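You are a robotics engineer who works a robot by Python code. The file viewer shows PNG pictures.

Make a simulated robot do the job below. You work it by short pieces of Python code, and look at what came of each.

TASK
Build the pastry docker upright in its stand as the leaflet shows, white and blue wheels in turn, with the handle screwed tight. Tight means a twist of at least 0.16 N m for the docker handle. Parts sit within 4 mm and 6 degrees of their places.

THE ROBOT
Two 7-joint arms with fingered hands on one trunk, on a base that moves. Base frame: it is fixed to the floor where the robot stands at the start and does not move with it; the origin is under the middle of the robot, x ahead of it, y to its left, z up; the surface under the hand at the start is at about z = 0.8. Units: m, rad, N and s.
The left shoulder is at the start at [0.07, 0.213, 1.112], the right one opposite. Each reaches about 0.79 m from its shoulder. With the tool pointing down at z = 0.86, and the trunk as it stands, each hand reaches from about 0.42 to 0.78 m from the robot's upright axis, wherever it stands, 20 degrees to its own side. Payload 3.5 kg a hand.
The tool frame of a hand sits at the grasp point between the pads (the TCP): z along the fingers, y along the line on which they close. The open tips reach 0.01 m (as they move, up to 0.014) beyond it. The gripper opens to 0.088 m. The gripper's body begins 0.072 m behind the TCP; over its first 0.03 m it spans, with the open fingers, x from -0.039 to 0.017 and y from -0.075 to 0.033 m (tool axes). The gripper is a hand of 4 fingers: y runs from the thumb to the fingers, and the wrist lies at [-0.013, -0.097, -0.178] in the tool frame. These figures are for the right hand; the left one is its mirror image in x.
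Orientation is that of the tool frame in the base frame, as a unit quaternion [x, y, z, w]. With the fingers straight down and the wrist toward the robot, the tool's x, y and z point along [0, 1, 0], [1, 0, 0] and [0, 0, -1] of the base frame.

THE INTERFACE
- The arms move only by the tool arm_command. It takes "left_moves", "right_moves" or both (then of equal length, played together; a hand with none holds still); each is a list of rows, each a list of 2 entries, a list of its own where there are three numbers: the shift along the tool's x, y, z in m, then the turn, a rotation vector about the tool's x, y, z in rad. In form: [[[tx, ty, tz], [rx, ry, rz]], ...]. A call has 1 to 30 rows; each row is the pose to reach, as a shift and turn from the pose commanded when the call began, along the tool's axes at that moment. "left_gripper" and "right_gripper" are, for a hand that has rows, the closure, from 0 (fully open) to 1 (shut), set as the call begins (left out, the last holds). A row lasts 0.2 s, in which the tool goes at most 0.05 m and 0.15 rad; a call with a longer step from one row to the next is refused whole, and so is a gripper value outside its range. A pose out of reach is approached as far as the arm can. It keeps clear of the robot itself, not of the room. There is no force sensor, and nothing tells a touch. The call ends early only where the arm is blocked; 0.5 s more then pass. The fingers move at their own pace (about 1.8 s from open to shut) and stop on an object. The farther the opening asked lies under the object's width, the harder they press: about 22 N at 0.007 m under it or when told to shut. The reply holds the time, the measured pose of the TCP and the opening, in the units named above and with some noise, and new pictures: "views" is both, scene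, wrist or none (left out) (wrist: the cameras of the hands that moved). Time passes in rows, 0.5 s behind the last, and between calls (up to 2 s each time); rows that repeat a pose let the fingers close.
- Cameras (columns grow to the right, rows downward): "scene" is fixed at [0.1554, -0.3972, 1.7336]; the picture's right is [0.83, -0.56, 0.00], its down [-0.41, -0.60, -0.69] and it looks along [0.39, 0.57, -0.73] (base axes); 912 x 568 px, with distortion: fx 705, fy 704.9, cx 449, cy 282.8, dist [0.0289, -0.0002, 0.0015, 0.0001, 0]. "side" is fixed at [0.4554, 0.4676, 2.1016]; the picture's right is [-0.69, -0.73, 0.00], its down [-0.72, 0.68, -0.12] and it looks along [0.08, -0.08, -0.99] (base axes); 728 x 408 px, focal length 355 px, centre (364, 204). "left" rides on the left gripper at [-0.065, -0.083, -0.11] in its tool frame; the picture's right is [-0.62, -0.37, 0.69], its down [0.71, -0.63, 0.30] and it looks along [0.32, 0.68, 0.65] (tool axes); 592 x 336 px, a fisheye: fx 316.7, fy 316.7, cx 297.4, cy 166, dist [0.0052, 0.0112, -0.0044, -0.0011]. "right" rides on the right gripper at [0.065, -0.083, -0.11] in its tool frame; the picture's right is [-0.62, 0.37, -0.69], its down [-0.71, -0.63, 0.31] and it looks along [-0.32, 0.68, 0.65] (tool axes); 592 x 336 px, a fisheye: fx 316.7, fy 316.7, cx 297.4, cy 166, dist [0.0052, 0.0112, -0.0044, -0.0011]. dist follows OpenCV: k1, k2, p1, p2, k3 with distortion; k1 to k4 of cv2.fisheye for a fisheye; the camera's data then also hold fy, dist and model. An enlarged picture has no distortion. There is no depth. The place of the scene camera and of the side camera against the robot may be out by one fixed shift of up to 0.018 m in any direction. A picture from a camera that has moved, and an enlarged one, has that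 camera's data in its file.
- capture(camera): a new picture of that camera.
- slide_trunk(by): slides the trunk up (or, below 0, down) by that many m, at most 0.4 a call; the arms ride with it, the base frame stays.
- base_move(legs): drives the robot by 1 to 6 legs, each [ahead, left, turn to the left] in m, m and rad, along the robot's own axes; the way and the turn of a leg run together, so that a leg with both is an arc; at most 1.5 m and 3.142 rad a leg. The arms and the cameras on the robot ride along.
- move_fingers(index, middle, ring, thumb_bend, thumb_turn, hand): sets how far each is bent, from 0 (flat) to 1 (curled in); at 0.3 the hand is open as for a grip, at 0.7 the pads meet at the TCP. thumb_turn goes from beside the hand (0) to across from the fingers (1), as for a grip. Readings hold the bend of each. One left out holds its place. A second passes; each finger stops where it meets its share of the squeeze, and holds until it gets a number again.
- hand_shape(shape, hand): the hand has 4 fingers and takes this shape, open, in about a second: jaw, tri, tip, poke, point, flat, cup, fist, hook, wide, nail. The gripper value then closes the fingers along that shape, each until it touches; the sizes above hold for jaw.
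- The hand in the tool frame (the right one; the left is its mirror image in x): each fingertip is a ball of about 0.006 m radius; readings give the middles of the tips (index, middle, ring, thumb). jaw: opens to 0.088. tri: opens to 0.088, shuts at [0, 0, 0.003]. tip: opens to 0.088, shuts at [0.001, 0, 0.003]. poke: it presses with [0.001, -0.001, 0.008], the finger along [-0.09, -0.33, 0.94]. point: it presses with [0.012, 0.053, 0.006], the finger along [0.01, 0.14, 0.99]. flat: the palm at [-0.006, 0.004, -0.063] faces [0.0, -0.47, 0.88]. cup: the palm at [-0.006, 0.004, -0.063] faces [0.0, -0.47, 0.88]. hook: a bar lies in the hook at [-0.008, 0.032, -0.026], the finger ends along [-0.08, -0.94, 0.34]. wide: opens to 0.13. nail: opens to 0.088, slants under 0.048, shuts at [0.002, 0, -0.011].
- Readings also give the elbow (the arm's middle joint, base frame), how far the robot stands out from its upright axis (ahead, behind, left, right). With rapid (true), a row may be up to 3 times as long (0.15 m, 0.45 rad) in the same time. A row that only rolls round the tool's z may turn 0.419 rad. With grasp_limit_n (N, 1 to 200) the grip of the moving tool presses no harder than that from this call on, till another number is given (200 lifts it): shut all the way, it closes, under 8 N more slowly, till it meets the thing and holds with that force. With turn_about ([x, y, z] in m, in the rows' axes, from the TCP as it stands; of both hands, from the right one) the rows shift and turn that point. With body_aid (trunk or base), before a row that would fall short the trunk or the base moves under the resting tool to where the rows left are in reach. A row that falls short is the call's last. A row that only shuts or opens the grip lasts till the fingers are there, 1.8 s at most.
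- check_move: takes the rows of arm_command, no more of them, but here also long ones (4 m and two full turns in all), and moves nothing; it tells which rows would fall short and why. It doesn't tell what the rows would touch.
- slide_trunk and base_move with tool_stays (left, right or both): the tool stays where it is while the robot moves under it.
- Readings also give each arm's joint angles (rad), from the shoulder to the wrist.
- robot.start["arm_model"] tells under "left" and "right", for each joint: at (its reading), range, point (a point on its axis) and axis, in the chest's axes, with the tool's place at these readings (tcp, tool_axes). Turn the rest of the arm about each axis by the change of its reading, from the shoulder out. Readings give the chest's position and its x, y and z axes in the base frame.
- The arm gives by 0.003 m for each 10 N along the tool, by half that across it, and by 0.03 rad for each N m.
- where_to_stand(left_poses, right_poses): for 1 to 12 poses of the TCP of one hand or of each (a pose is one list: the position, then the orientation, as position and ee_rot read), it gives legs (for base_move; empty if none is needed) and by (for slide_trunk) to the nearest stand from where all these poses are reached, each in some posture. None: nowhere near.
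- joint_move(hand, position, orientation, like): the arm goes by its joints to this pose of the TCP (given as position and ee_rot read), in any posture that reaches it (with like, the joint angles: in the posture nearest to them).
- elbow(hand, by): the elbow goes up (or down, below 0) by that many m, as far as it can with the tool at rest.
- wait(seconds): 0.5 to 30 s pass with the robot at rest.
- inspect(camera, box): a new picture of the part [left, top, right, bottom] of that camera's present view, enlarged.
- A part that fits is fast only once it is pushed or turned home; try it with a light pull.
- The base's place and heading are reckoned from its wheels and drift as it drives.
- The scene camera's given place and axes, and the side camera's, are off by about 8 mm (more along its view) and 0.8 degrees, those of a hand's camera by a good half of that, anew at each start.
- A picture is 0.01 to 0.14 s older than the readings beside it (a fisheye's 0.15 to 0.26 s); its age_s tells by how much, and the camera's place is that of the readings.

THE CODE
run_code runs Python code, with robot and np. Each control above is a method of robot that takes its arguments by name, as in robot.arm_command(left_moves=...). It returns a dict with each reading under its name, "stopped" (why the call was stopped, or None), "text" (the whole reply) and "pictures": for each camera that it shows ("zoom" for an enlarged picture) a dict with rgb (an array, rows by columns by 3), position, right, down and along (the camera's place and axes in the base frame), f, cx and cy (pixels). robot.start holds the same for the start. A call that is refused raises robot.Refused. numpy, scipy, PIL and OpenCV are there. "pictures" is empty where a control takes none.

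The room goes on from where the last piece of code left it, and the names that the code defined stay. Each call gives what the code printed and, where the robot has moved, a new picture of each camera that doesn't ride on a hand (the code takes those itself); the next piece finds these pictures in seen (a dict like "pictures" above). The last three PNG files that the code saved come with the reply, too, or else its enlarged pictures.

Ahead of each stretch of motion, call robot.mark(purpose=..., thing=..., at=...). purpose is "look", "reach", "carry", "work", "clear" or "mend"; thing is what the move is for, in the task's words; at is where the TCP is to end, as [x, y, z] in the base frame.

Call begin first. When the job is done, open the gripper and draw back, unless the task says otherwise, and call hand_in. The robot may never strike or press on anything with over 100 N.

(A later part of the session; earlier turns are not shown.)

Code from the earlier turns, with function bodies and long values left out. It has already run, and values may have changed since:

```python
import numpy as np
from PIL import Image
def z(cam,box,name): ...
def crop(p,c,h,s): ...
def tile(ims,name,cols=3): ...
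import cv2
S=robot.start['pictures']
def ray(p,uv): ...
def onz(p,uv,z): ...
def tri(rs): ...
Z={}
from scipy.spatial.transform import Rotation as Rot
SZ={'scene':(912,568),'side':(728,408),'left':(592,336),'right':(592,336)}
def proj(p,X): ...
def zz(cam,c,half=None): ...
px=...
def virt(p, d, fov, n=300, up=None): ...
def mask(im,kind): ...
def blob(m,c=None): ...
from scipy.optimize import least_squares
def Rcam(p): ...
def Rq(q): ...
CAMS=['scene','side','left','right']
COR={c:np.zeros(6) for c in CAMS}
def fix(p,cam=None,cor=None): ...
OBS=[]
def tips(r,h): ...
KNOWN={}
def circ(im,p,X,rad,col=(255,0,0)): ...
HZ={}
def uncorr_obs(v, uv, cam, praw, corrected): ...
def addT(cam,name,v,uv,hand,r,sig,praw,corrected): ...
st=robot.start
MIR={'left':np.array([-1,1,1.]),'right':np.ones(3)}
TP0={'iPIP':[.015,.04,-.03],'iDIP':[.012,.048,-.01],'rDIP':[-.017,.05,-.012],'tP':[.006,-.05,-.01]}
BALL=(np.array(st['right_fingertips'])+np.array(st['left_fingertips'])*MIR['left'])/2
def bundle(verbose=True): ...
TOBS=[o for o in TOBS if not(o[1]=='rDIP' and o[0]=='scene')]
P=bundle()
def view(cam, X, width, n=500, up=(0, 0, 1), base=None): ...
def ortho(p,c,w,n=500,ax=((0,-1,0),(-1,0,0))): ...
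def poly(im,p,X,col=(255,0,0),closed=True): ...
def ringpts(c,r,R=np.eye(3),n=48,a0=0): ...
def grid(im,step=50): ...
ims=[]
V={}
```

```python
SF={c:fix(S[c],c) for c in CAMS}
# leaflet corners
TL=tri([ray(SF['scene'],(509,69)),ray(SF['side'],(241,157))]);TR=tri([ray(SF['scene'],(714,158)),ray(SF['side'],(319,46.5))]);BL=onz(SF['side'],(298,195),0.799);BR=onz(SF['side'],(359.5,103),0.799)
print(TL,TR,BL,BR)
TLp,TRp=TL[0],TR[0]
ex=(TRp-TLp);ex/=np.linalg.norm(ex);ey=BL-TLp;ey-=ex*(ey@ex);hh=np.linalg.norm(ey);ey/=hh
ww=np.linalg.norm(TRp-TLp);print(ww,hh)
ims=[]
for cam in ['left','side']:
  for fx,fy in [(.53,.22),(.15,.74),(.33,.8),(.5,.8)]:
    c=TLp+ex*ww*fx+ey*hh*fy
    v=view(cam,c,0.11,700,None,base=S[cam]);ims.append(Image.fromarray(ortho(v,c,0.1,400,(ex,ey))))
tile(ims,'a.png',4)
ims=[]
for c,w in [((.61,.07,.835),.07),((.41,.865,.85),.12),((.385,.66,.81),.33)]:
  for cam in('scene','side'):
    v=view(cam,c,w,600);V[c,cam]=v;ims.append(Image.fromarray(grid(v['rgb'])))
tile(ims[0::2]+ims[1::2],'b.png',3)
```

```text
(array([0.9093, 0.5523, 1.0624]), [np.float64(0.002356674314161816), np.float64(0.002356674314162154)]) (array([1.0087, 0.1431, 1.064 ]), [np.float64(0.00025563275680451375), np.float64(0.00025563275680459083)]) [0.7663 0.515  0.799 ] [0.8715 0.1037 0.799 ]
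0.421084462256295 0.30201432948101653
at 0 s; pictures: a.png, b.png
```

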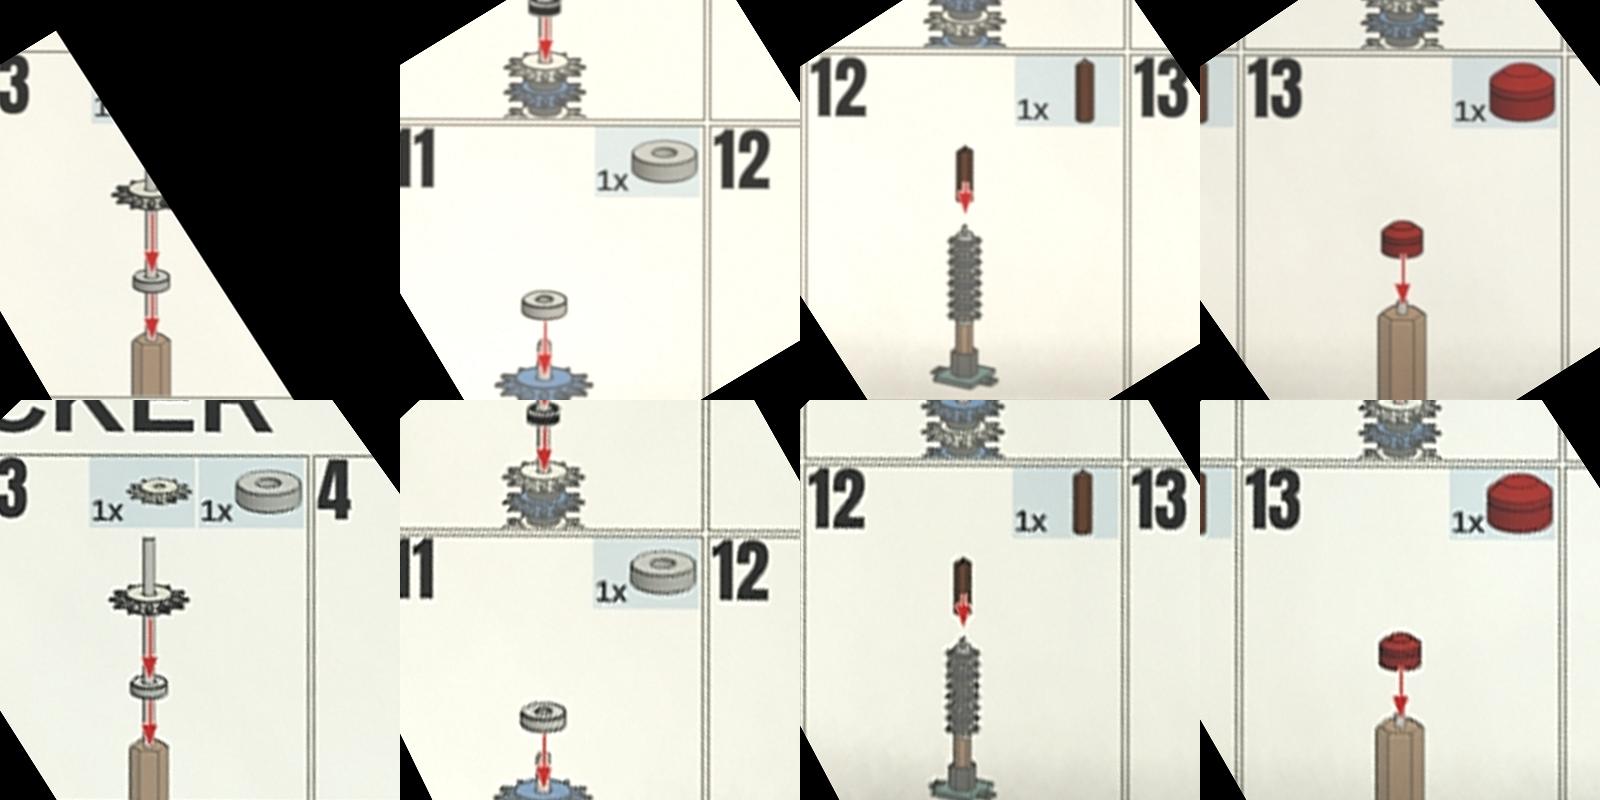

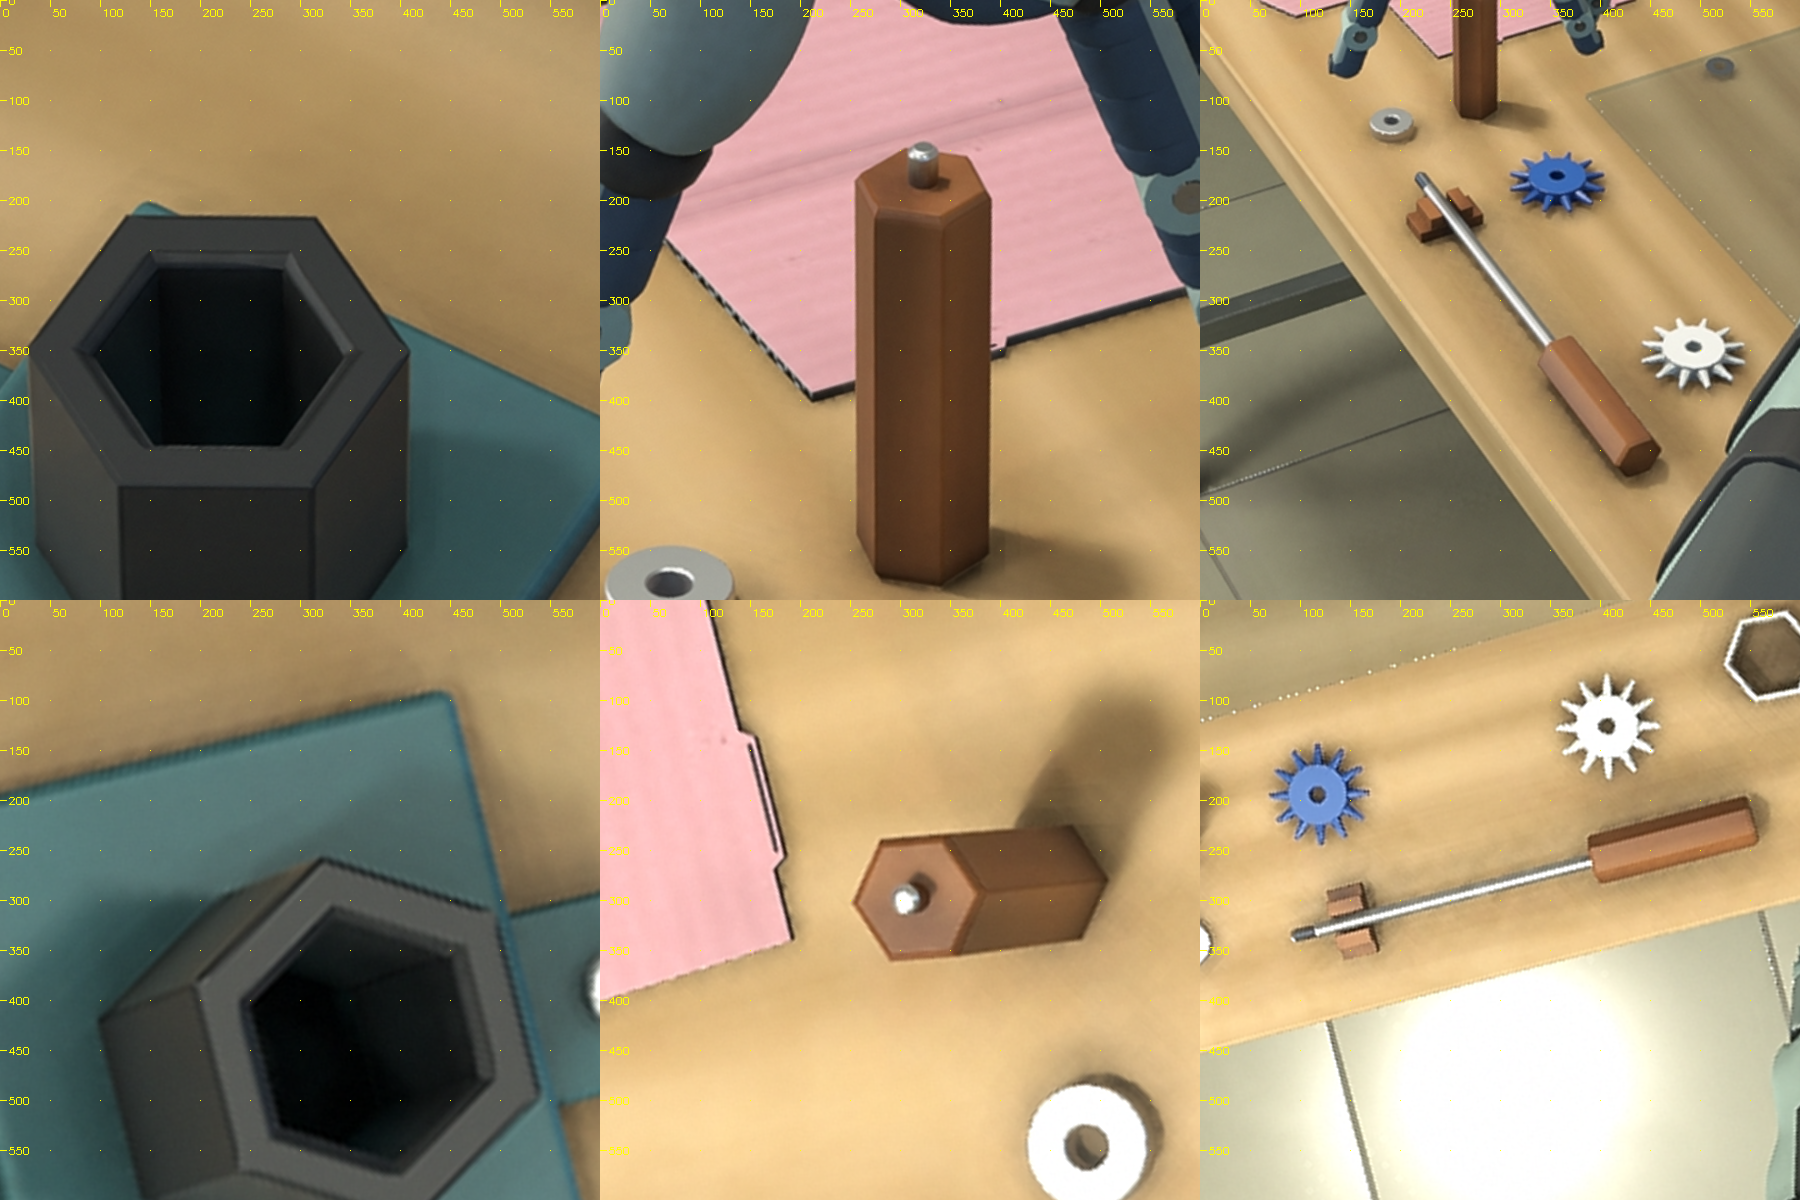

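```python
a,b=V[(.61,.07,.835),'scene'],V[(.61,.07,.835),'side']
SOCK,e=tri([ray(a,(219.5,350)),ray(b,(366,441))]);print('socket top',SOCK,e)
for uv in [(127,215),(316,217),(410,351),(315,487),(120,486),(29,348),(150,251),(293,253),(364,351),(291,448),(146,446),(76,349),(160,267),(284,268),(345,353),(94,353)]:
    d=onz(a,uv,SOCK[2])-SOCK;print(uv,round(np.hypot(*d[:2])*1e3,1),round(np.degrees(np.arctan2(d[1],d[0]))%60,1))
a,b=V[(.41,.865,.85),'scene'],V[(.41,.865,.85),'side']
HT,e=tri([ray(a,(323,183)),ray(b,(319,298))]);print('handle top',HT,e)
print('pin',tri([ray(a,(323,149)),ray(b,(304,300))]))
for uv in [(280,240),(352,237),(386,294),(358,356),(290,360),(252,302)]:
    d=onz(b,uv,HT[2]-0.001)-HT;print(uv,round(np.hypot(*d[:2])*1e3,1),round(np.degrees(np.arctan2(d[1],d[0])),1))
a,b=V[(.385,.66,.81),'scene'],V[(.385,.66,.81),'side']
TIP=tri([ray(a,(219,175)),ray(b,(91,336))]);BUTT=tri([ray(a,(440,458)),ray(b,(553,220))]);print(TIP,BUTT)
print('junction',onz(b,(392,259),.81))
ims=[]
for c,w in [(BUTT[0]+[-.01,.04,0],.13),(TIP[0],.03)]:
  for cam in('scene','side','left'):
    v=view(cam,c,w,600,base=S[cam]);V['ax',w,cam]=v;ims.append(Image.fromarray(grid(v['rgb'])))
tile(ims,'a.png',3)
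```

```text
socket top [0.5925 0.0655 0.8466] [np.float64(0.0001409778900207741), np.float64(0.0001409778900206497)]
(127, 215) 22.0 14.5
(316, 217) 22.0 14.9
(410, 351) 22.0 15.3
(315, 487) 22.0 15.7
(120, 486) 21.9 15.1
(29, 348) 21.7 14.5
(150, 251) 16.2 15.0
(293, 253) 16.3 13.7
(364, 351) 16.7 15.2
(291, 448) 16.0 17.0
(146, 446) 15.6 14.0
(76, 349) 16.3 14.7
(160, 267) 13.6 15.4
(284, 268) 13.9 12.7
(345, 353) 14.5 14.1
(94, 353) 14.3 16.9
handle top [0.4115 0.8488 0.8886] [np.float64(0.0001057652007052845), np.float64(0.00010576520070532649)]
pin (array([0.4115, 0.8493, 0.8962]), [np.float64(3.14515061972404e-05), np.float64(3.1451506197446556e-05)])
(280, 240) 13.9 36.1
(352, 237) 13.6 -28.2
(386, 294) 13.3 -85.8
(358, 356) 13.5 -145.4
(290, 360) 13.5 152.8
(252, 302) 14.0 93.4
(array([0.3633, 0.7777, 0.8105]), [np.float64(0.0004605290374723278), np.float64(0.00046052903747231594)]) (array([0.4287, 0.5215, 0.8112]), [np.float64(0.0003525792082347337), np.float64(0.00035257920823486024)])
junction [0.4075 0.6089 0.81  ]
at 0 s; pictures: a.png
```

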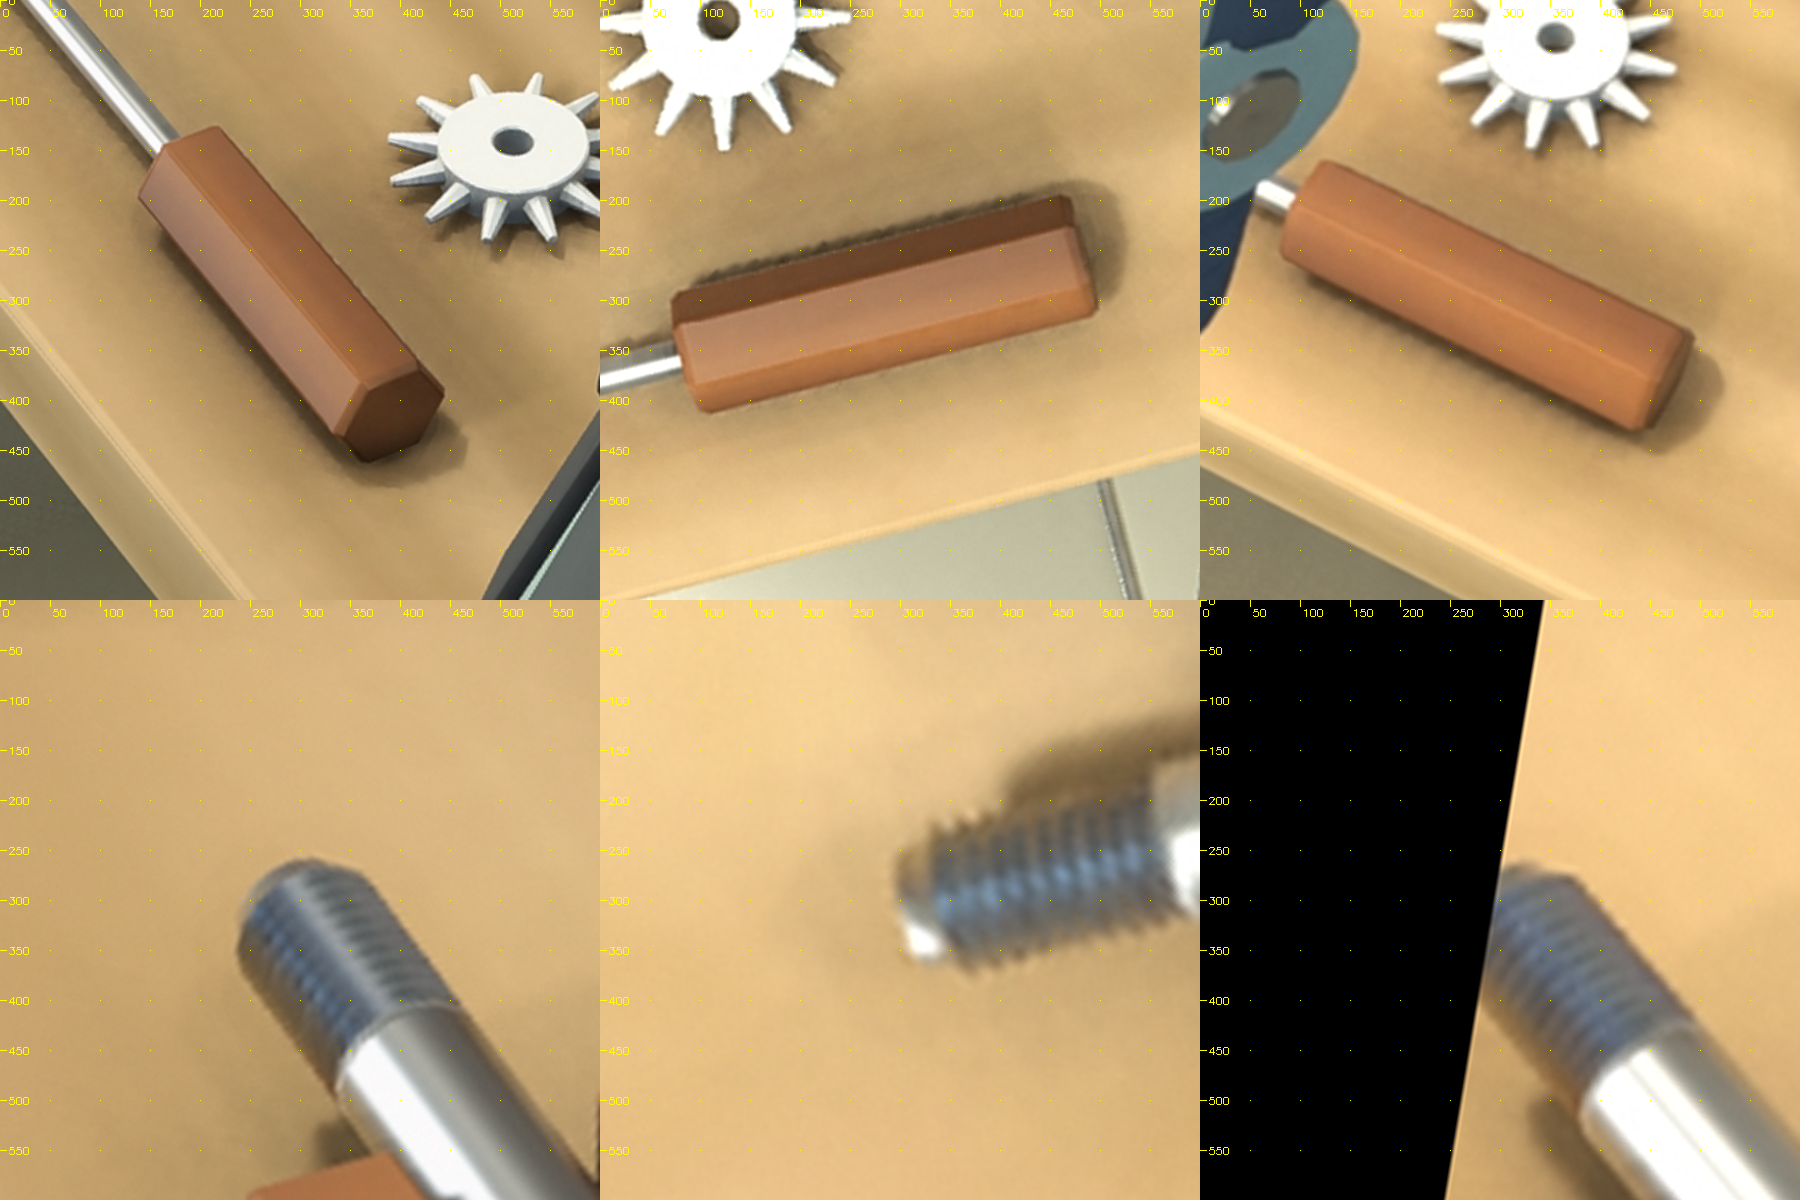

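```python
AM=robot.start['arm_model']
ZT=0.7986
e1=onz(SF['side'],(380,268.5),ZT);
def fk(h,q,full=False):
    m=AM[h];R=np.eye(3);t=np.zeros(3);pts=[];axs=[]
    for i in range(7):
        a=np.array(m['axis'][i]);a=a/np.linalg.norm(a);p=np.array(m['point'][i])
        pts.append(R@p+t);axs.append(R@a)
        th=q[i]-m['at'][i];K=np.array([[0,-a[2],a[1]],[a[2],0,-a[0]],[-a[1],a[0],0]])
        Ri=np.eye(3)+np.sin(th)*K+(1-np.cos(th))*K@K
        t=t+R@(p-Ri@p);R=R@Ri
    X=R@np.array(m['tcp'])+t;Rt=R@np.array(m['tool_axes']).T
    return (X,Rt,np.array(pts),np.array(axs)) if full else (X,Rt)
for h in['left','right']:
    X,R_,pts,axs=fk(h,np.zeros(7),True);print(h,X,'\n',pts,'\n',axs)
v=view('side',(0.1,0.05,0.9),1.0,800);v2=view('scene',(0.1,0.05,1.0),.9,800)
im=v['rgb'].copy();im2=v2['rgb'].copy()
for vv,ii in((v,im),(v2,im2)):
  poly(ii,vv,ringpts((0,0,.25),.27));poly(ii,vv,ringpts((0,0,.8),.15),(0,255,0));poly(ii,vv,ringpts((0,0,1.11),.15),(0,0,255))
tile([Image.fromarray(grid(im)),Image.fromarray(grid(im2))],'a.png',2)
o=ortho(SF['side'],(0.75,0.4,ZT),1.9,950,((0.247,-0.969,0),(-0.969,-0.247,0)))
Image.fromarray(grid(o)).crop((0,220,950,700)).resize((1900,960),Image.LANCZOS).save('b.png')
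```

```text
left [ 0.0397  0.1998 -0.7888] 
 [[ 0.0675  0.1437  0.0005]
 [ 0.0675  0.2111  0.0006]
 [ 0.0677  0.2113 -0.088 ]
 [ 0.0393  0.2116 -0.2945]
 [ 0.0687  0.212  -0.5161]
 [ 0.0689  0.2122 -0.5884]
 [ 0.0691  0.2123 -0.6434]] 
 [[ 0.     -1.     -0.0016]
 [ 1.     -0.      0.0022]
 [-0.0022 -0.0016  1.    ]
 [ 0.      1.      0.0016]
 [ 1.     -0.0001  0.0023]
 [-0.0001 -1.     -0.0016]
 [-0.0024 -0.0016  1.    ]]
right [ 0.0397 -0.2008 -0.7893] 
 [[ 0.0675 -0.1471  0.0001]
 [ 0.0675 -0.2146 -0.    ]
 [ 0.0677 -0.2145 -0.0885]
 [ 0.0393 -0.2141 -0.2951]
 [ 0.0687 -0.2138 -0.5167]
 [ 0.0689 -0.2137 -0.589 ]
 [ 0.069  -0.2136 -0.644 ]] 
 [[ 0.     -1.     -0.0016]
 [-1.      0.     -0.0023]
 [ 0.0023  0.0016 -1.    ]
 [ 0.      1.      0.0016]
 [-1.      0.0001 -0.0023]
 [-0.0002 -1.     -0.0016]
 [ 0.0023  0.0016 -1.    ]]
at 0 s; pictures: a.png, b.png
```

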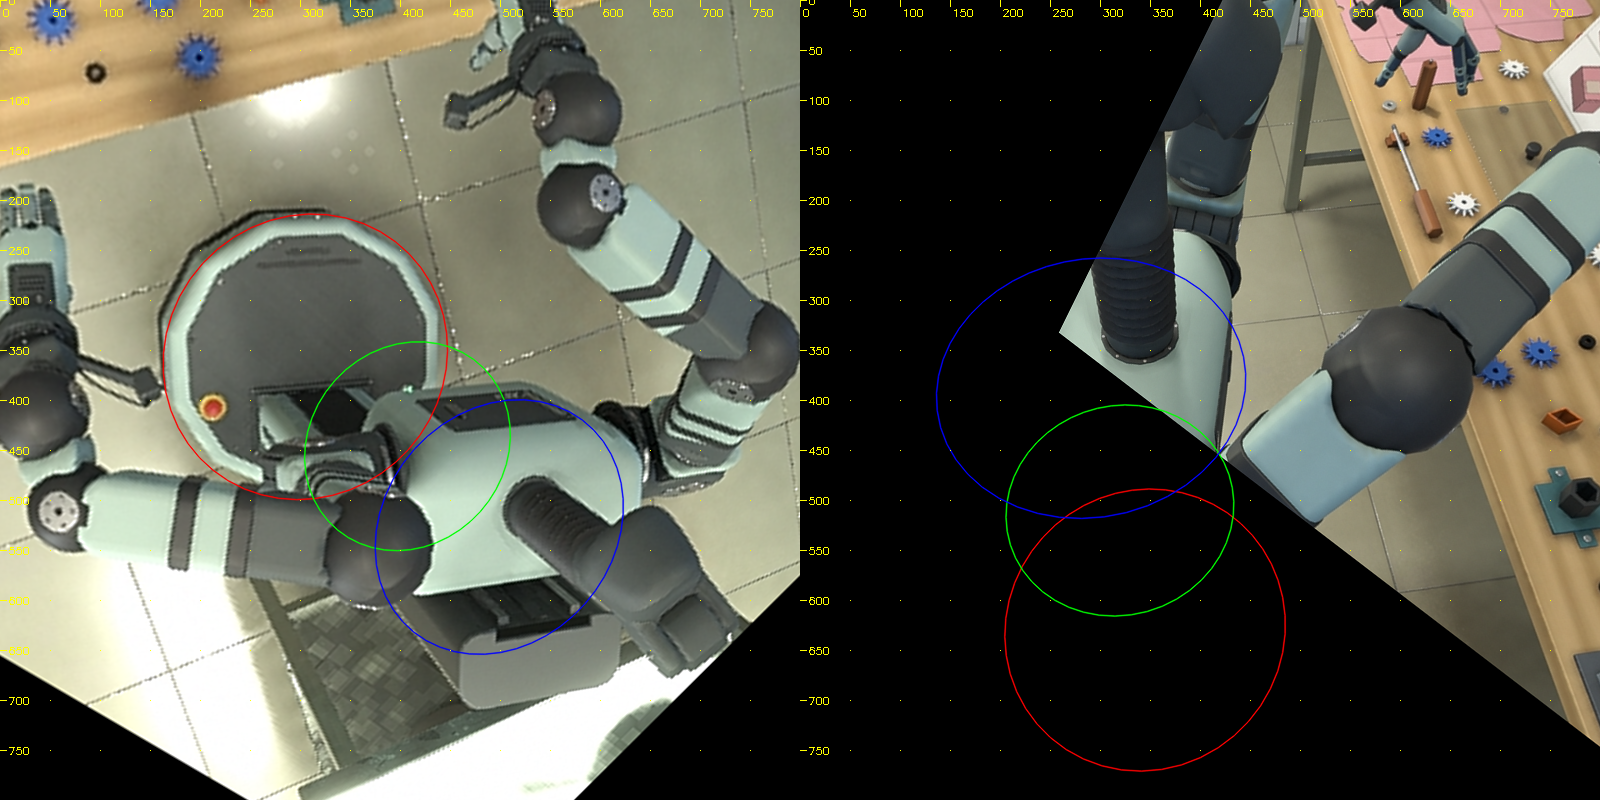

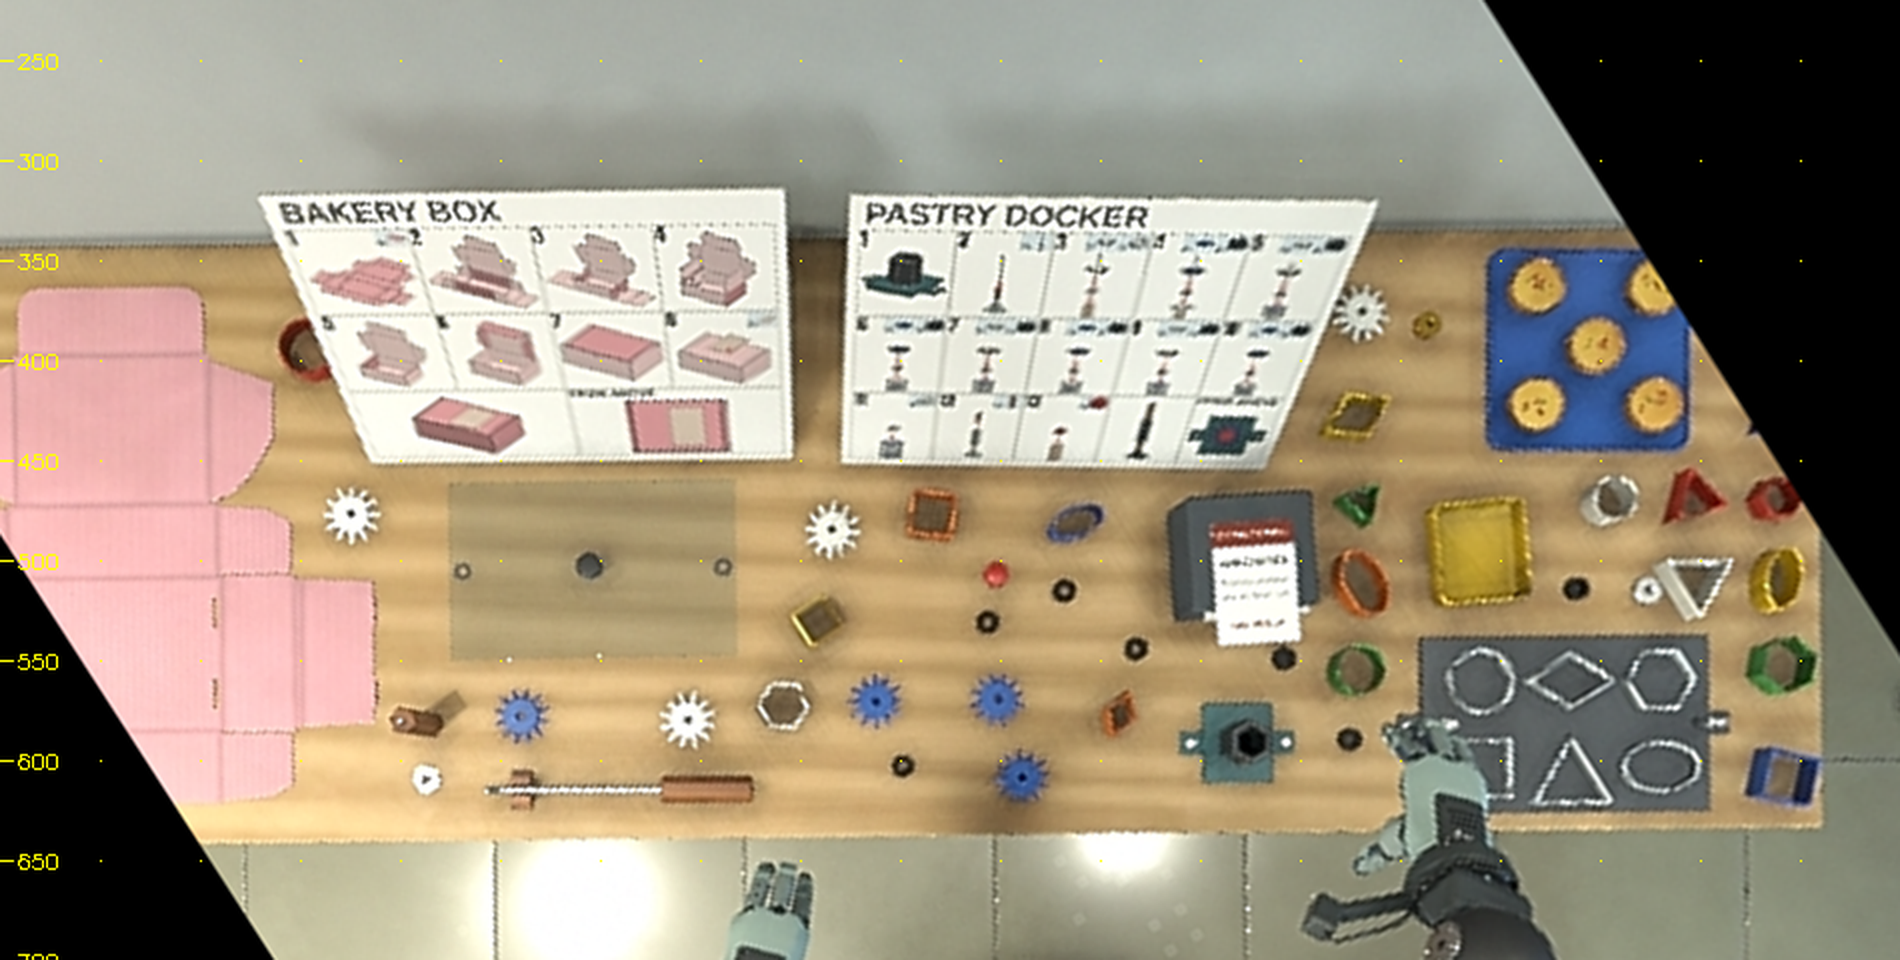

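```python
TA=np.radians(14.9);U=np.array([np.cos(TA),np.sin(TA),0]);Vv=np.array([-np.sin(TA),np.cos(TA),0]);EZ=np.array([0,0,1.])
def uv2(u,v,z=0): return U*u+Vv*v+EZ*z
def touv(X): return np.array([X@U,X@Vv,X[2]])
def Rz(a): return Rot.from_rotvec([0,0,a]).as_matrix()
RD=np.array([[0,1,0],[1,0,0],[0,0,-1.]])
def down(yaw_deg): return Rz(TA+np.radians(yaw_deg))@RD   # tool y points yaw_deg left of the bench normal
def side(h_deg):  # tool x up, hand's long axis at h_deg from the bench normal
    a=TA+np.radians(h_deg+37.2);z=np.array([np.cos(a),np.sin(a),0]);return np.stack([EZ,np.cross(z,EZ),z],1)
LIM={h:np.array(AM[h]['range']) for h in AM}
def jac(h,q):
    X,R_,pts,axs=fk(h,q,True)
    return X,R_,np.vstack([np.cross(axs,X-pts).T,axs.T]),pts
def rv(R_):
    c=np.clip((np.trace(R_)-1)/2,-1,1);a=np.arccos(c);w=np.array([R_[2,1]-R_[1,2],R_[0,2]-R_[2,0],R_[1,0]-R_[0,1]])
    return w*0.5 if a<1e-6 else (w*a/(2*np.sin(a)) if a<3.1 else Rot.from_matrix(R_).as_rotvec())
def ik(h,X,R_,q0,it=40,cen=0.1):
    q=np.array(q0,float);lo,hi=LIM[h].T;mid=(lo+hi)/2;hr=(hi-lo)/2
    for k in range(it):
        x,r,J,pts=jac(h,q);e=np.r_[X-x,0.2*rv(R_@r.T)];J[3:]*=0.2
        Ji=J.T@np.linalg.inv(J@J.T+2e-4*np.eye(6));dq=Ji@e
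        if k<it-6:
            g=-((q-mid)/hr)**5*cen*3;n=np.linalg.svd(J)[2][-1];dq+=n*np.clip(n@g,-.15,.15)
        s=np.abs(dq).max();dq*=min(1,0.5/max(s,1e-9));q=np.clip(q+dq,lo+.01,hi-.01)
    x,r=fk(h,q);err=np.linalg.norm(np.r_[X-x,0.2*rv(R_@r.T)])
    return q,err,min((q-lo).min(),(hi-q).min())
def chestfr(st,X,R_):
    u0,v0,th,zc=st;Rb=Rz(TA+np.radians(th));return Rb.T@(X-uv2(u0,v0,zc)),Rb.T@R_
SEED={'right':[np.array(AM['right']['at']),np.array([.6,.6,0,1.4,0,-.5,0]),np.array([1.2,1.2,0,1.4,0,0,0])],'left':[np.array(AM['left']['at']),np.array([.6,.6,0,1.4,0,-.5,0]),np.array([1.2,1.2,0,1.4,0,0,0])]}
def best(h,st,X,R_):
    x,r=chestfr(st,X,R_);b=(None,-1)
    for s in SEED[h]:
        q,e,m=ik(h,x,r,s,30)
        sc=m if e<0.002 else -e
        if sc>b[1]: b=(q,sc)
    return b
P['handle']=HT.copy();P['greyL']=onz(V['greyL','scene'],(192,186),ZT+.008)-[0,0,.004];P['greyR']=onz(V['greyR','scene'],(203,210),ZT+.008)-[0,0,.004]
for n in P: print(n,touv(P[n]))
AXD=(TIP[0]-BUTT[0]);AXD[2]=0;AXD/=np.linalg.norm(AXD);print(np.degrees(np.arctan2(AXD[1],AXD[0])))
AG=BUTT[0]+AXD*0.08
import time;t=time.time()
for st in [(.2,.3,0,1.11),(.2,.25,0,1.11),(.15,.25,0,1.11),(.2,.2,0,1.11),(.15,.3,-10,1.11),(.15,.2,10,1.11)]:
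    print(st)
    print(' R axle',best('right',st,AG,down(0)),' ins',[round(best('right',st,SOCK+[0,0,.05],side(a))[1],2) for a in(-60,-30,0,30)])
    print(' L axle',best('left',st,AG,down(0))[1],' ins',[round(best('left',st,SOCK+[0,0,.05],side(a))[1],2) for a in(-90,-60,-30,0)])
    print(' L place',[round(best('left',st,SOCK+[0,0,.25],down(a))[1],2) for a in(-120,-90,-60,-30,0)],' R place',[round(best('right',st,SOCK+[0,0,.25],down(a))[1],2) for a in(-90,-60,-30,0,30,60,90)])
    print(' L whiteA',[round(best('left',st,P['whiteA'],down(a))[1],2) for a in(0,30,60)])
print(time.time()-t)
```

```text
blueA [0.6233 0.6235 0.8034]
blueB [0.6351 0.1495 0.8035]
blueC [0.5571 0.1256 0.8034]
blueD [0.6343 0.2708 0.8034]
cap [0.7591 0.1494 0.8048]
k1 [0.712  0.1583 0.8031]
k2 [0.7423 0.0818 0.8031]
k3 [0.6838 0.0107 0.8032]
k4 [ 0.6726 -0.1366  0.8031]
k5 [ 0.5916 -0.2011  0.8032]
k6 [ 0.7393 -0.4287  0.8032]
k7 [0.5695 0.2441 0.8031]
whiteA [0.826  0.7899 0.8034]
whiteB [0.6178 0.4576 0.8034]
whiteC [0.8051 0.3125 0.8034]
whiteD [ 1.0161 -0.2163  0.8034]
greyL [0.5612 0.7179 0.8026]
greyR [ 0.7364 -0.4983  0.8026]
handle [0.6159 0.7144 0.8886]
104.32976874061947
(0.2, 0.3, 0, 1.11)
 R axle (array([ 0.7502, -0.2233,  1.6782,  1.6769, -0.2417,  1.9208, -1.9044]), np.float64(0.08633270928703674))  ins [np.float64(-0.11), np.float64(0.19), np.float64(0.38), np.float64(0.55)]
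 L axle -0.03252071106854699  ins [np.float64(0.08), np.float64(-0.04), np.float64(-0.2), np.float64(-0.41)]
 L place [np.float64(-0.24), np.float64(-0.18), np.float64(-0.17), np.float64(-0.27), np.float64(-0.33)]  R place [np.float64(0.01), np.float64(-0.01), np.float64(-0.01), np.float64(0.2), np.float64(0.14), np.float64(0.07), np.float64(0.1)]
 L whiteA [np.float64(0.79), np.float64(0.95), np.float64(0.78)]
(0.2, 0.25, 0, 1.11)
 R axle (array([ 0.7396, -0.3909,  1.7061,  1.445 , -0.1594,  1.8493, -1.8501]), np.float64(0.010481675912351496))  ins [np.float64(-0.18), np.float64(0.05), np.float64(0.26), np.float64(0.56)]
 L axle -0.032881145041691755  ins [np.float64(0.27), np.float64(0.14), np.float64(-0.17), np.float64(-0.35)]
 L place [np.float64(-0.21), np.float64(-0.13), np.float64(-0.13), np.float64(-0.19), np.float64(-0.27)]  R place [np.float64(-0.0), np.float64(-0.03), np.float64(-0.03), np.float64(0.05), np.float64(0.12), np.float64(0.07), np.float64(0.09)]
 L whiteA [np.float64(0.35), np.float64(0.74), np.float64(0.65)]
(0.15, 0.25, 0, 1.11)
 R axle (array([ 1.6161, -0.3914,  1.2861,  1.1139,  1.4469,  0.4596,  0.2418]), np.float64(-0.1492923258472628))  ins [np.float64(-0.12), np.float64(0.03), np.float64(0.35), np.float64(0.58)]
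 L axle 0.10722463516032343  ins [np.float64(0.22), np.float64(0.13), np.float64(-0.17), np.float64(-0.38)]
 L place [np.float64(-0.13), np.float64(-0.18), np.float64(-0.17), np.float64(-0.22), np.float64(-0.29)]  R place [np.float64(0.14), np.float64(0.01), np.float64(0.02), np.float64(0.13), np.float64(0.17), np.float64(0.22), np.float64(0.25)]
 L whiteA [np.float64(-0.04), np.float64(-0.02), np.float64(-0.03)]
(0.2, 0.2, 0, 1.11)
 R axle (array([ 0.7473, -0.3914,  1.7212,  1.2136, -0.1152,  1.7778, -1.8121]), np.float64(-0.10755620368540131))  ins [np.float64(-0.22), np.float64(-0.01), np.float64(0.16), np.float64(0.44)]
 L axle -0.011051203577552205  ins [np.float64(0.45), np.float64(0.31), np.float64(-0.07), np.float64(-0.26)]
 L place [np.float64(-0.1), np.float64(-0.03), np.float64(-0.03), np.float64(-0.11), np.float64(-0.2)]  R place [np.float64(0.02), np.float64(-0.01), np.float64(-0.01), np.float64(-0.01), np.float64(0.07), np.float64(0.1), np.float64(0.13)]
 L whiteA [np.float64(-0.03), np.float64(0.16), np.float64(-0.0)]
(0.15, 0.3, -10, 1.11)
 R axle (array([ 0.7122, -0.3914,  1.7846,  1.406 , -0.0908,  1.7097, -1.9981]), np.float64(-0.004128589964936126))  ins [np.float64(-0.05), np.float64(0.14), np.float64(0.37), np.float64(0.54)]
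 L axle -0.011706783095931848  ins [np.float64(0.27), np.float64(0.13), np.float64(-0.19), np.float64(-0.52)]
 L place [np.float64(-0.1), np.float64(-0.18), np.float64(-0.17), np.float64(-0.23), np.float64(-0.3)]  R place [np.float64(0.28), np.float64(0.17), np.float64(0.22), np.float64(0.25), np.float64(0.35), np.float64(0.37), np.float64(0.43)]
 L whiteA [np.float64(0.5), np.float64(0.8), np.float64(0.68)]
(0.15, 0.2, 10, 1.11)
 R axle (array([ 1.622 , -0.3914,  1.23  ,  0.9676,  1.4444,  0.3811,  0.2684]), np.float64(-0.14966098907974795))  ins [np.float64(-0.16), np.float64(-0.01), np.float64(0.22), np.float64(0.5)]
 L axle 0.26244288924006565  ins [np.float64(0.17), np.float64(0.14), np.float64(-0.13), np.float64(-0.34)]
 L place [np.float64(-0.24), np.float64(-0.18), np.float64(-0.16), np.float64(-0.2), np.float64(-0.27)]  R place [np.float64(0.03), np.float64(-0.04), np.float64(-0.03), np.float64(0.02), np.float64(0.15), np.float64(0.08), np.float64(0.06)]
 L whiteA [np.float64(-0.09), np.float64(-0.06), np.float64(-0.07)]
5.057735919952393
at 0 s; pictures: none, as the robot has not moved
```

```python
def bfk(h,Q):
    m=AM[h];N=len(Q);R=np.tile(np.eye(3),(N,1,1));t=np.zeros((N,3));pts=np.zeros((N,7,3));axs=np.zeros((N,7,3))
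    for i in range(7):
        a=np.array(m['axis'][i]);a=a/np.linalg.norm(a);p=np.array(m['point'][i])
        pts[:,i]=R@p+t;axs[:,i]=R@a
        th=(Q[:,i]-m['at'][i])[:,None,None];K=np.array([[0,-a[2],a[1]],[a[2],0,-a[0]],[-a[1],a[0],0]])
        Ri=np.eye(3)+np.sin(th)*K+(1-np.cos(th))*(K@K)
        t=t+(R@(p-Ri@p)[...,None])[...,0];R=R@Ri
    return R@np.array(m['tcp'])+t,R@np.array(m['tool_axes']).T,pts,axs
def bik(h,X,RR,Q0,it=35):
    Q=Q0.copy();lo,hi=LIM[h].T;mid=(lo+hi)/2;hr=(hi-lo)/2
    for k in range(it+1):
        x,r,pts,axs=bfk(h,Q)
        e=np.concatenate([X-x,0.2*Rot.from_matrix(RR@r.transpose(0,2,1)).as_rotvec()],1)
        if k==it: break
        J=np.concatenate([np.cross(axs,x[:,None]-pts),0.2*axs],2).transpose(0,2,1)
        Ji=J.transpose(0,2,1)@np.linalg.inv(J@J.transpose(0,2,1)+2e-4*np.eye(6))
        dq=(Ji@e[...,None])[...,0]
        if k<it-6:
            g=-((Q-mid)/hr)**5*0.4;dq+=np.clip(g-(Ji@(J@g[...,None]))[...,0],-.15,.15)
        s=np.abs(dq).max(1,keepdims=True);Q=np.clip(Q+dq*np.minimum(1,.5/np.maximum(s,1e-9)),lo+.01,hi-.01)
    err=np.linalg.norm(e,axis=1);m=np.minimum((Q-lo).min(1),(hi-Q).min(1))
    # crude self collision: elbow and wrist against the chest box
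    def dbox(p): 
        d=np.maximum(np.abs(p-[0,0,-.1])-[.15,.15,.32],0);return np.linalg.norm(d,axis=1)
    cl=np.minimum(np.minimum(dbox(pts[:,3]),dbox(pts[:,5])),dbox((pts[:,3]+pts[:,5])/2))
    sc=np.where(err<.002,m,-err);sc=np.where((cl<.06)&(sc>0),-0.001,sc)
    return Q,sc
def score(h,sts,poses):
    X=[];RR=[]
    for st in sts:
        for x,r in poses:
            a,b=chestfr(st,x,r);X.append(a);RR.append(b)
    X=np.array(X);RR=np.array(RR)
    sc=np.max([bik(h,X,RR,np.tile(s,(len(X),1)))[1] for s in SEED[h]],0)
    return sc.reshape(len(sts),len(poses))
sts=[(u,v,th,1.11) for u in(.14,.2,.26) for v in(.05,.1,.15,.2,.25,.3) for th in(-40,-30,-20,-10,0,15,30)]
PL=SOCK+[0,0,.235]
t=time.time()
T={}
T['Lplace']=score('left',sts,[(PL,down(a)) for a in(-90,-60,-30)])
T['LwA']=score('left',sts,[(P['whiteA'],down(a)) for a in(20,50)])
T['LgL']=score('left',sts,[(P['greyL'],down(a)) for a in(20,60)])
T['Lax']=score('left',sts,[(AG,down(0))])
T['Lins']=score('left',sts,[(SOCK+[0,0,.05],side(a)) for a in(-70,-40,-10)])
T['Rax']=score('right',sts,[(AG,down(0))])
T['Rplace']=score('right',sts,[(PL,down(a)) for a in(-30,10,50)])
T['RgR']=score('right',sts,[(P['greyR'],down(a)) for a in(-30,0)])
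T['RwD']=score('right',sts,[(P['whiteD'],down(a)) for a in(-10,15)])
print(time.time()-t);print(list(T))
for i,st in enumerate(sts):
    s={k:T[k][i].max() for k in T}
    if sum(v>0.08 for v in s.values())>=5 or s['RwD']>0.08 or s['Rax']>0.08: print(st[:3],' '.join('%s%5.2f'%(k,v) if v>0 else ' '*(len(k)+4)+'-' for k,v in s.items()))
```

```text
- Rplace 0.68        -        -
(0.14, 0.05, -10) Lplace 0.57        - LgL 0.98 Lax 0.44 Lins 0.49        - Rplace 0.60 RgR 0.68        -
(0.14, 0.05, 0) Lplace 0.45        - LgL 0.95 Lax 0.49 Lins 0.59        - Rplace 0.46 RgR 0.96        -
(0.14, 0.05, 15) Lplace 0.13        - LgL 1.00 Lax 0.62 Lins 0.57        - Rplace 0.15 RgR 0.96        -
(0.14, 0.05, 30)           -        - LgL 0.65 Lax 0.80 Lins 0.27        - Rplace 0.12 RgR 0.82        -
(0.14, 0.1, -30) Lplace 0.46        - LgL 0.78 Lax 0.26 Lins 0.32        - Rplace 0.63        -        -
(0.14, 0.1, -20) Lplace 0.54        - LgL 0.93 Lax 0.27 Lins 0.47        - Rplace 0.67        -        -
(0.14, 0.1, -10) Lplace 0.49        - LgL 0.92 Lax 0.29 Lins 0.58        - Rplace 0.57        -        -
(0.14, 0.1, 0) Lplace 0.28        - LgL 0.89 Lax 0.36 Lins 0.63        - Rplace 0.39 RgR 0.66        -
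(0.14, 0.1, 15)           -        - LgL 0.96 Lax 0.51 Lins 0.41        - Rplace 0.10 RgR 0.90        -
(0.14, 0.1, 30)           -        - LgL 0.83 Lax 0.74 Lins 0.13        - Rplace 0.11 RgR 0.82        -
(0.14, 0.15, -40) Lplace 0.38        - LgL 0.66 Lax 0.10 Lins 0.12        - Rplace 0.47        -        -
(0.14, 0.15, -30) Lplace 0.51        - LgL 0.77 Lax 0.13 Lins 0.45        - Rplace 0.69        -        -
(0.14, 0.15, -20) Lplace 0.54        - LgL 0.72 Lax 0.13 Lins 0.58        - Rplace 0.65        -        -
(0.14, 0.15, -10) Lplace 0.32        - LgL 0.73 Lax 0.17 Lins 0.67        - Rplace 0.53        -        -
(0.14, 0.15, 0) Lplace 0.09        - LgL 0.81 Lax 0.25 Lins 0.54        - Rplace 0.33        -        -
(0.14, 0.15, 15)           -        - LgL 0.88 Lax 0.42 Lins 0.25        - Rplace 0.12 RgR 0.45        -
(0.14, 0.2, -10) Lplace 0.13        - LgL 0.63 Lax 0.08 Lins 0.57        - Rplace 0.50        -        -
(0.14, 0.25, -40) Lplace 0.51 LwA 0.69 LgL 0.46        - Lins 0.61        - Rplace 0.57        -        -
(0.14, 0.25, -30) Lplace 0.43 LwA 0.71 LgL 0.41        - Lins 0.72        - Rplace 0.68        -        -
(0.14, 0.25, -20) Lplace 0.18 LwA 0.58 LgL 0.51        - Lins 0.60        - Rplace 0.60        -        -
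(0.14, 0.25, 30)           -        - LgL 0.79 Lax 0.59         - Rax 0.12 Rplace 0.21        -        -
(0.14, 0.3, -40) Lplace 0.48 LwA 0.99 LgL 0.30        - Lins 0.71        - Rplace 0.59        -        -
(0.14, 0.3, -30) Lplace 0.24 LwA 0.98 LgL 0.37        - Lins 0.64        - Rplace 0.70        -        -
(0.14, 0.3, 30)           -        - LgL 0.76 Lax 0.50         - Rax 0.19 Rplace 0.33        -        -
(0.2, 0.05, -30) Lplace 0.40        - LgL 0.63 Lax 0.07 Lins 0.10        - Rplace 0.68 RgR 0.36        -
(0.2, 0.05, -20) Lplace 0.52        - LgL 0.77 Lax 0.27 Lins 0.21        - Rplace 0.60 RgR 0.82        -
(0.2, 0.05, -10) Lplace 0.57        - LgL 0.93 Lax 0.30 Lins 0.33        - Rplace 0.45 RgR 0.97        -
(0.2, 0.05, 0) Lplace 0.51        - LgL 0.96 Lax 0.33 Lins 0.44        - Rplace 0.30 RgR 1.03        -
(0.2, 0.05, 15) Lplace 0.23        - LgL 0.94 Lax 0.45 Lins 0.62        - Rplace 0.07 RgR 0.91        -
(0.2, 0.05, 30)           -        - LgL 0.93 Lax 0.62 Lins 0.39        -           - RgR 0.67 RwD 0.59
(0.2, 0.1, -30) Lplace 0.48        - LgL 0.63 Lax 0.10 Lins 0.20        - Rplace 0.68        -        -
(0.2, 0.1, -20) Lplace 0.55        - LgL 0.78 Lax 0.14 Lins 0.32        - Rplace 0.62 RgR 0.54        -
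(0.2, 0.1, -10) Lplace 0.56        - LgL 0.77 Lax 0.14 Lins 0.44        - Rplace 0.47 RgR 0.90        -
(0.2, 0.1, 0) Lplace 0.35        - LgL 0.79 Lax 0.18 Lins 0.55        - Rplace 0.30 RgR 1.02        -
(0.2, 0.1, 30)           -        - LgL 0.92 Lax 0.51 Lins 0.24        - Rplace 0.09 RgR 0.65 RwD 0.33
(0.2, 0.15, -30) Lplace 0.52 LwA 0.29 LgL 0.64 Lax 0.01 Lins 0.33        - Rplace 0.67        -        -
(0.2, 0.15, -20) Lplace 0.59 LwA 0.22 LgL 0.59        - Lins 0.46        - Rplace 0.59        -        -
(0.2, 0.15, -10) Lplace 0.39        - LgL 0.58        - Lins 0.57        - Rplace 0.42 RgR 0.49        -
(0.2, 0.15, 0) Lplace 0.17        - LgL 0.65 Lax 0.07 Lins 0.56        - Rplace 0.20 RgR 0.78        -
(0.2, 0.2, -40) Lplace 0.48 LwA 0.74 LgL 0.50        - Lins 0.35        - Rplace 0.68        -        -
(0.2, 0.2, -30) Lplace 0.56 LwA 0.84 LgL 0.46        - Lins 0.49        - Rplace 0.65        -        -
(0.2, 0.2, -20) Lplace 0.43 LwA 0.82 LgL 0.41        - Lins 0.61        - Rplace 0.56        -        -
(0.2, 0.2, -10) Lplace 0.21 LwA 0.68 LgL 0.50        - Lins 0.56        - Rplace 0.36        -        -
(0.2, 0.25, -40) Lplace 0.52 LwA 0.99 LgL 0.36        - Lins 0.53        - Rplace 0.68        -        -
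(0.2, 0.25, -30) Lplace 0.47 LwA 1.01 LgL 0.28        - Lins 0.65        - Rplace 0.62        -        -
(0.2, 0.25, -20) Lplace 0.25 LwA 1.07 LgL 0.37        - Lins 0.56        - Rplace 0.54        -        -
(0.2, 0.3, -40) Lplace 0.51 LwA 1.01 LgL 0.18        - Lins 0.69        - Rplace 0.67        -        -
(0.2, 0.3, -30) Lplace 0.29 LwA 1.00 LgL 0.20        - Lins 0.58        - Rplace 0.60        -        -
(0.2, 0.3, 0)           - LwA 0.96 LgL 0.26        - Lins 0.03 Rax 0.09 Rplace 0.22        -        -
(0.26, 0.05, -20) Lplace 0.40        - LgL 0.62 Lax 0.12         -        - Rplace 0.36 RgR 1.07        -
(0.26, 0.05, -10) Lplace 0.55        - LgL 0.77 Lax 0.20 Lins 0.20        - Rplace 0.22 RgR 1.06        -
(0.26, 0.05, 0) Lplace 0.57        - LgL 0.87 Lax 0.20 Lins 0.30        - Rplace 0.09 RgR 0.89        -
(0.26, 0.05, 15) Lplace 0.30        - LgL 0.86 Lax 0.29 Lins 0.45        -           - RgR 0.78 RwD 0.83
(0.26, 0.05, 30) Lplace 0.08        - LgL 0.99 Lax 0.44 Lins 0.49        -           - RgR 0.53 RwD 1.01
(0.26, 0.1, -30) Lplace 0.41 LwA 0.31 LgL 0.46        -         -        - Rplace 0.53 RgR 0.67        -
(0.26, 0.1, -20) Lplace 0.55 LwA 0.37 LgL 0.61 Lax 0.06 Lins 0.22        - Rplace 0.38 RgR 1.00        -
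(0.26, 0.1, -10) Lplace 0.59 LwA 0.17 LgL 0.66 Lax 0.02 Lins 0.32        - Rplace 0.24 RgR 1.00        -
(0.26, 0.1, 0) Lplace 0.40        - LgL 0.66 Lax 0.04 Lins 0.42        - Rplace 0.11 RgR 0.90        -
(0.26, 0.1, 15) Lplace 0.13        - LgL 0.80 Lax 0.15 Lins 0.53        -           - RgR 0.76 RwD 0.75
(0.26, 0.1, 30)           -        - LgL 0.89 Lax 0.31         -        -           - RgR 0.51 RwD 1.02
(0.26, 0.15, -40) Lplace 0.42 LwA 0.63 LgL 0.33        - Lins 0.15        - Rplace 0.68        -        -
(0.26, 0.15, -30) Lplace 0.57 LwA 0.83 LgL 0.45        - Lins 0.25        - Rplace 0.58        -        -
(0.26, 0.15, -20) Lplace 0.61 LwA 0.89 LgL 0.51        - Lins 0.37        - Rplace 0.43 RgR 0.73        -
(0.26, 0.15, -10) Lplace 0.42 LwA 0.83 LgL 0.47        - Lins 0.47        - Rplace 0.30 RgR 0.98        -
(0.26, 0.15, 0) Lplace 0.23 LwA 0.64 LgL 0.52        - Lins 0.55        - Rplace 0.10 RgR 0.96        -
(0.26, 0.15, 15)           -        - LgL 0.70 Lax 0.04         -        - Rplace 0.05 RgR 0.76 RwD 0.58
(0.26, 0.15, 30)           -        - LgL 0.82 Lax 0.22         -        - Rplace 0.04 RgR 0.61 RwD 0.90
(0.26, 0.2, -40) Lplace 0.54 LwA 0.83 LgL 0.26        - Lins 0.30        - Rplace 0.66        -        -
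(0.26, 0.2, -30) Lplace 0.59 LwA 0.99 LgL 0.39        - Lins 0.41        - Rplace 0.61        -        -
(0.26, 0.2, -20) Lplace 0.44 LwA 1.01 LgL 0.32        - Lins 0.53        - Rplace 0.44        -        -
(0.26, 0.2, -10) Lplace 0.24 LwA 1.02 LgL 0.38        - Lins 0.52        - Rplace 0.23 RgR 0.56        -
(0.26, 0.2, 30)           -        - LgL 0.66 Lax 0.15         -        - Rplace 0.01 RgR 0.57 RwD 0.66
(0.26, 0.25, -40) Lplace 0.56 LwA 0.87 LgL 0.23        - Lins 0.47        - Rplace 0.64        -        -
(0.26, 0.25, -30) Lplace 0.47 LwA 1.00 LgL 0.20        - Lins 0.60        - Rplace 0.59        -        -
(0.26, 0.25, -20) Lplace 0.26 LwA 1.01 LgL 0.20        - Lins 0.49        - Rplace 0.39        -        -
(0.26, 0.3, -40) Lplace 0.51 LwA 0.92 LgL 0.11        - Lins 0.61        - Rplace 0.61        -        -
at 0 s; pictures: none, as the robot has not moved
```

```python
ims=[]
for key,c,w in [('k4',P['k4']+[.03,.03,.02],.24),('gR',P['greyR'],.16),('wD',P['whiteD']+[-.02,0,.02],.26)]:
  for cam in('scene','side'):
    v=view(cam,c,w,600);V[key,cam]=v;ims.append(Image.fromarray(grid(v['rgb'])))
tile(ims[0::2]+ims[1::2],'a.png',3)
ims=[]
for key,c,w in [('mid',uv2(.7,.2,.81),.36),('wA',P['whiteA'],.2),('hd',P['greyL']+[.04,0,.0],.22)]:
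  for cam in('scene','side'):
    v=view(cam,c,w,600);V[key,cam]=v;ims.append(Image.fromarray(grid(v['rgb'])))
tile(ims[0::2]+ims[1::2],'b.png',3)
```

```text
at 0 s; pictures: a.png, b.png
```

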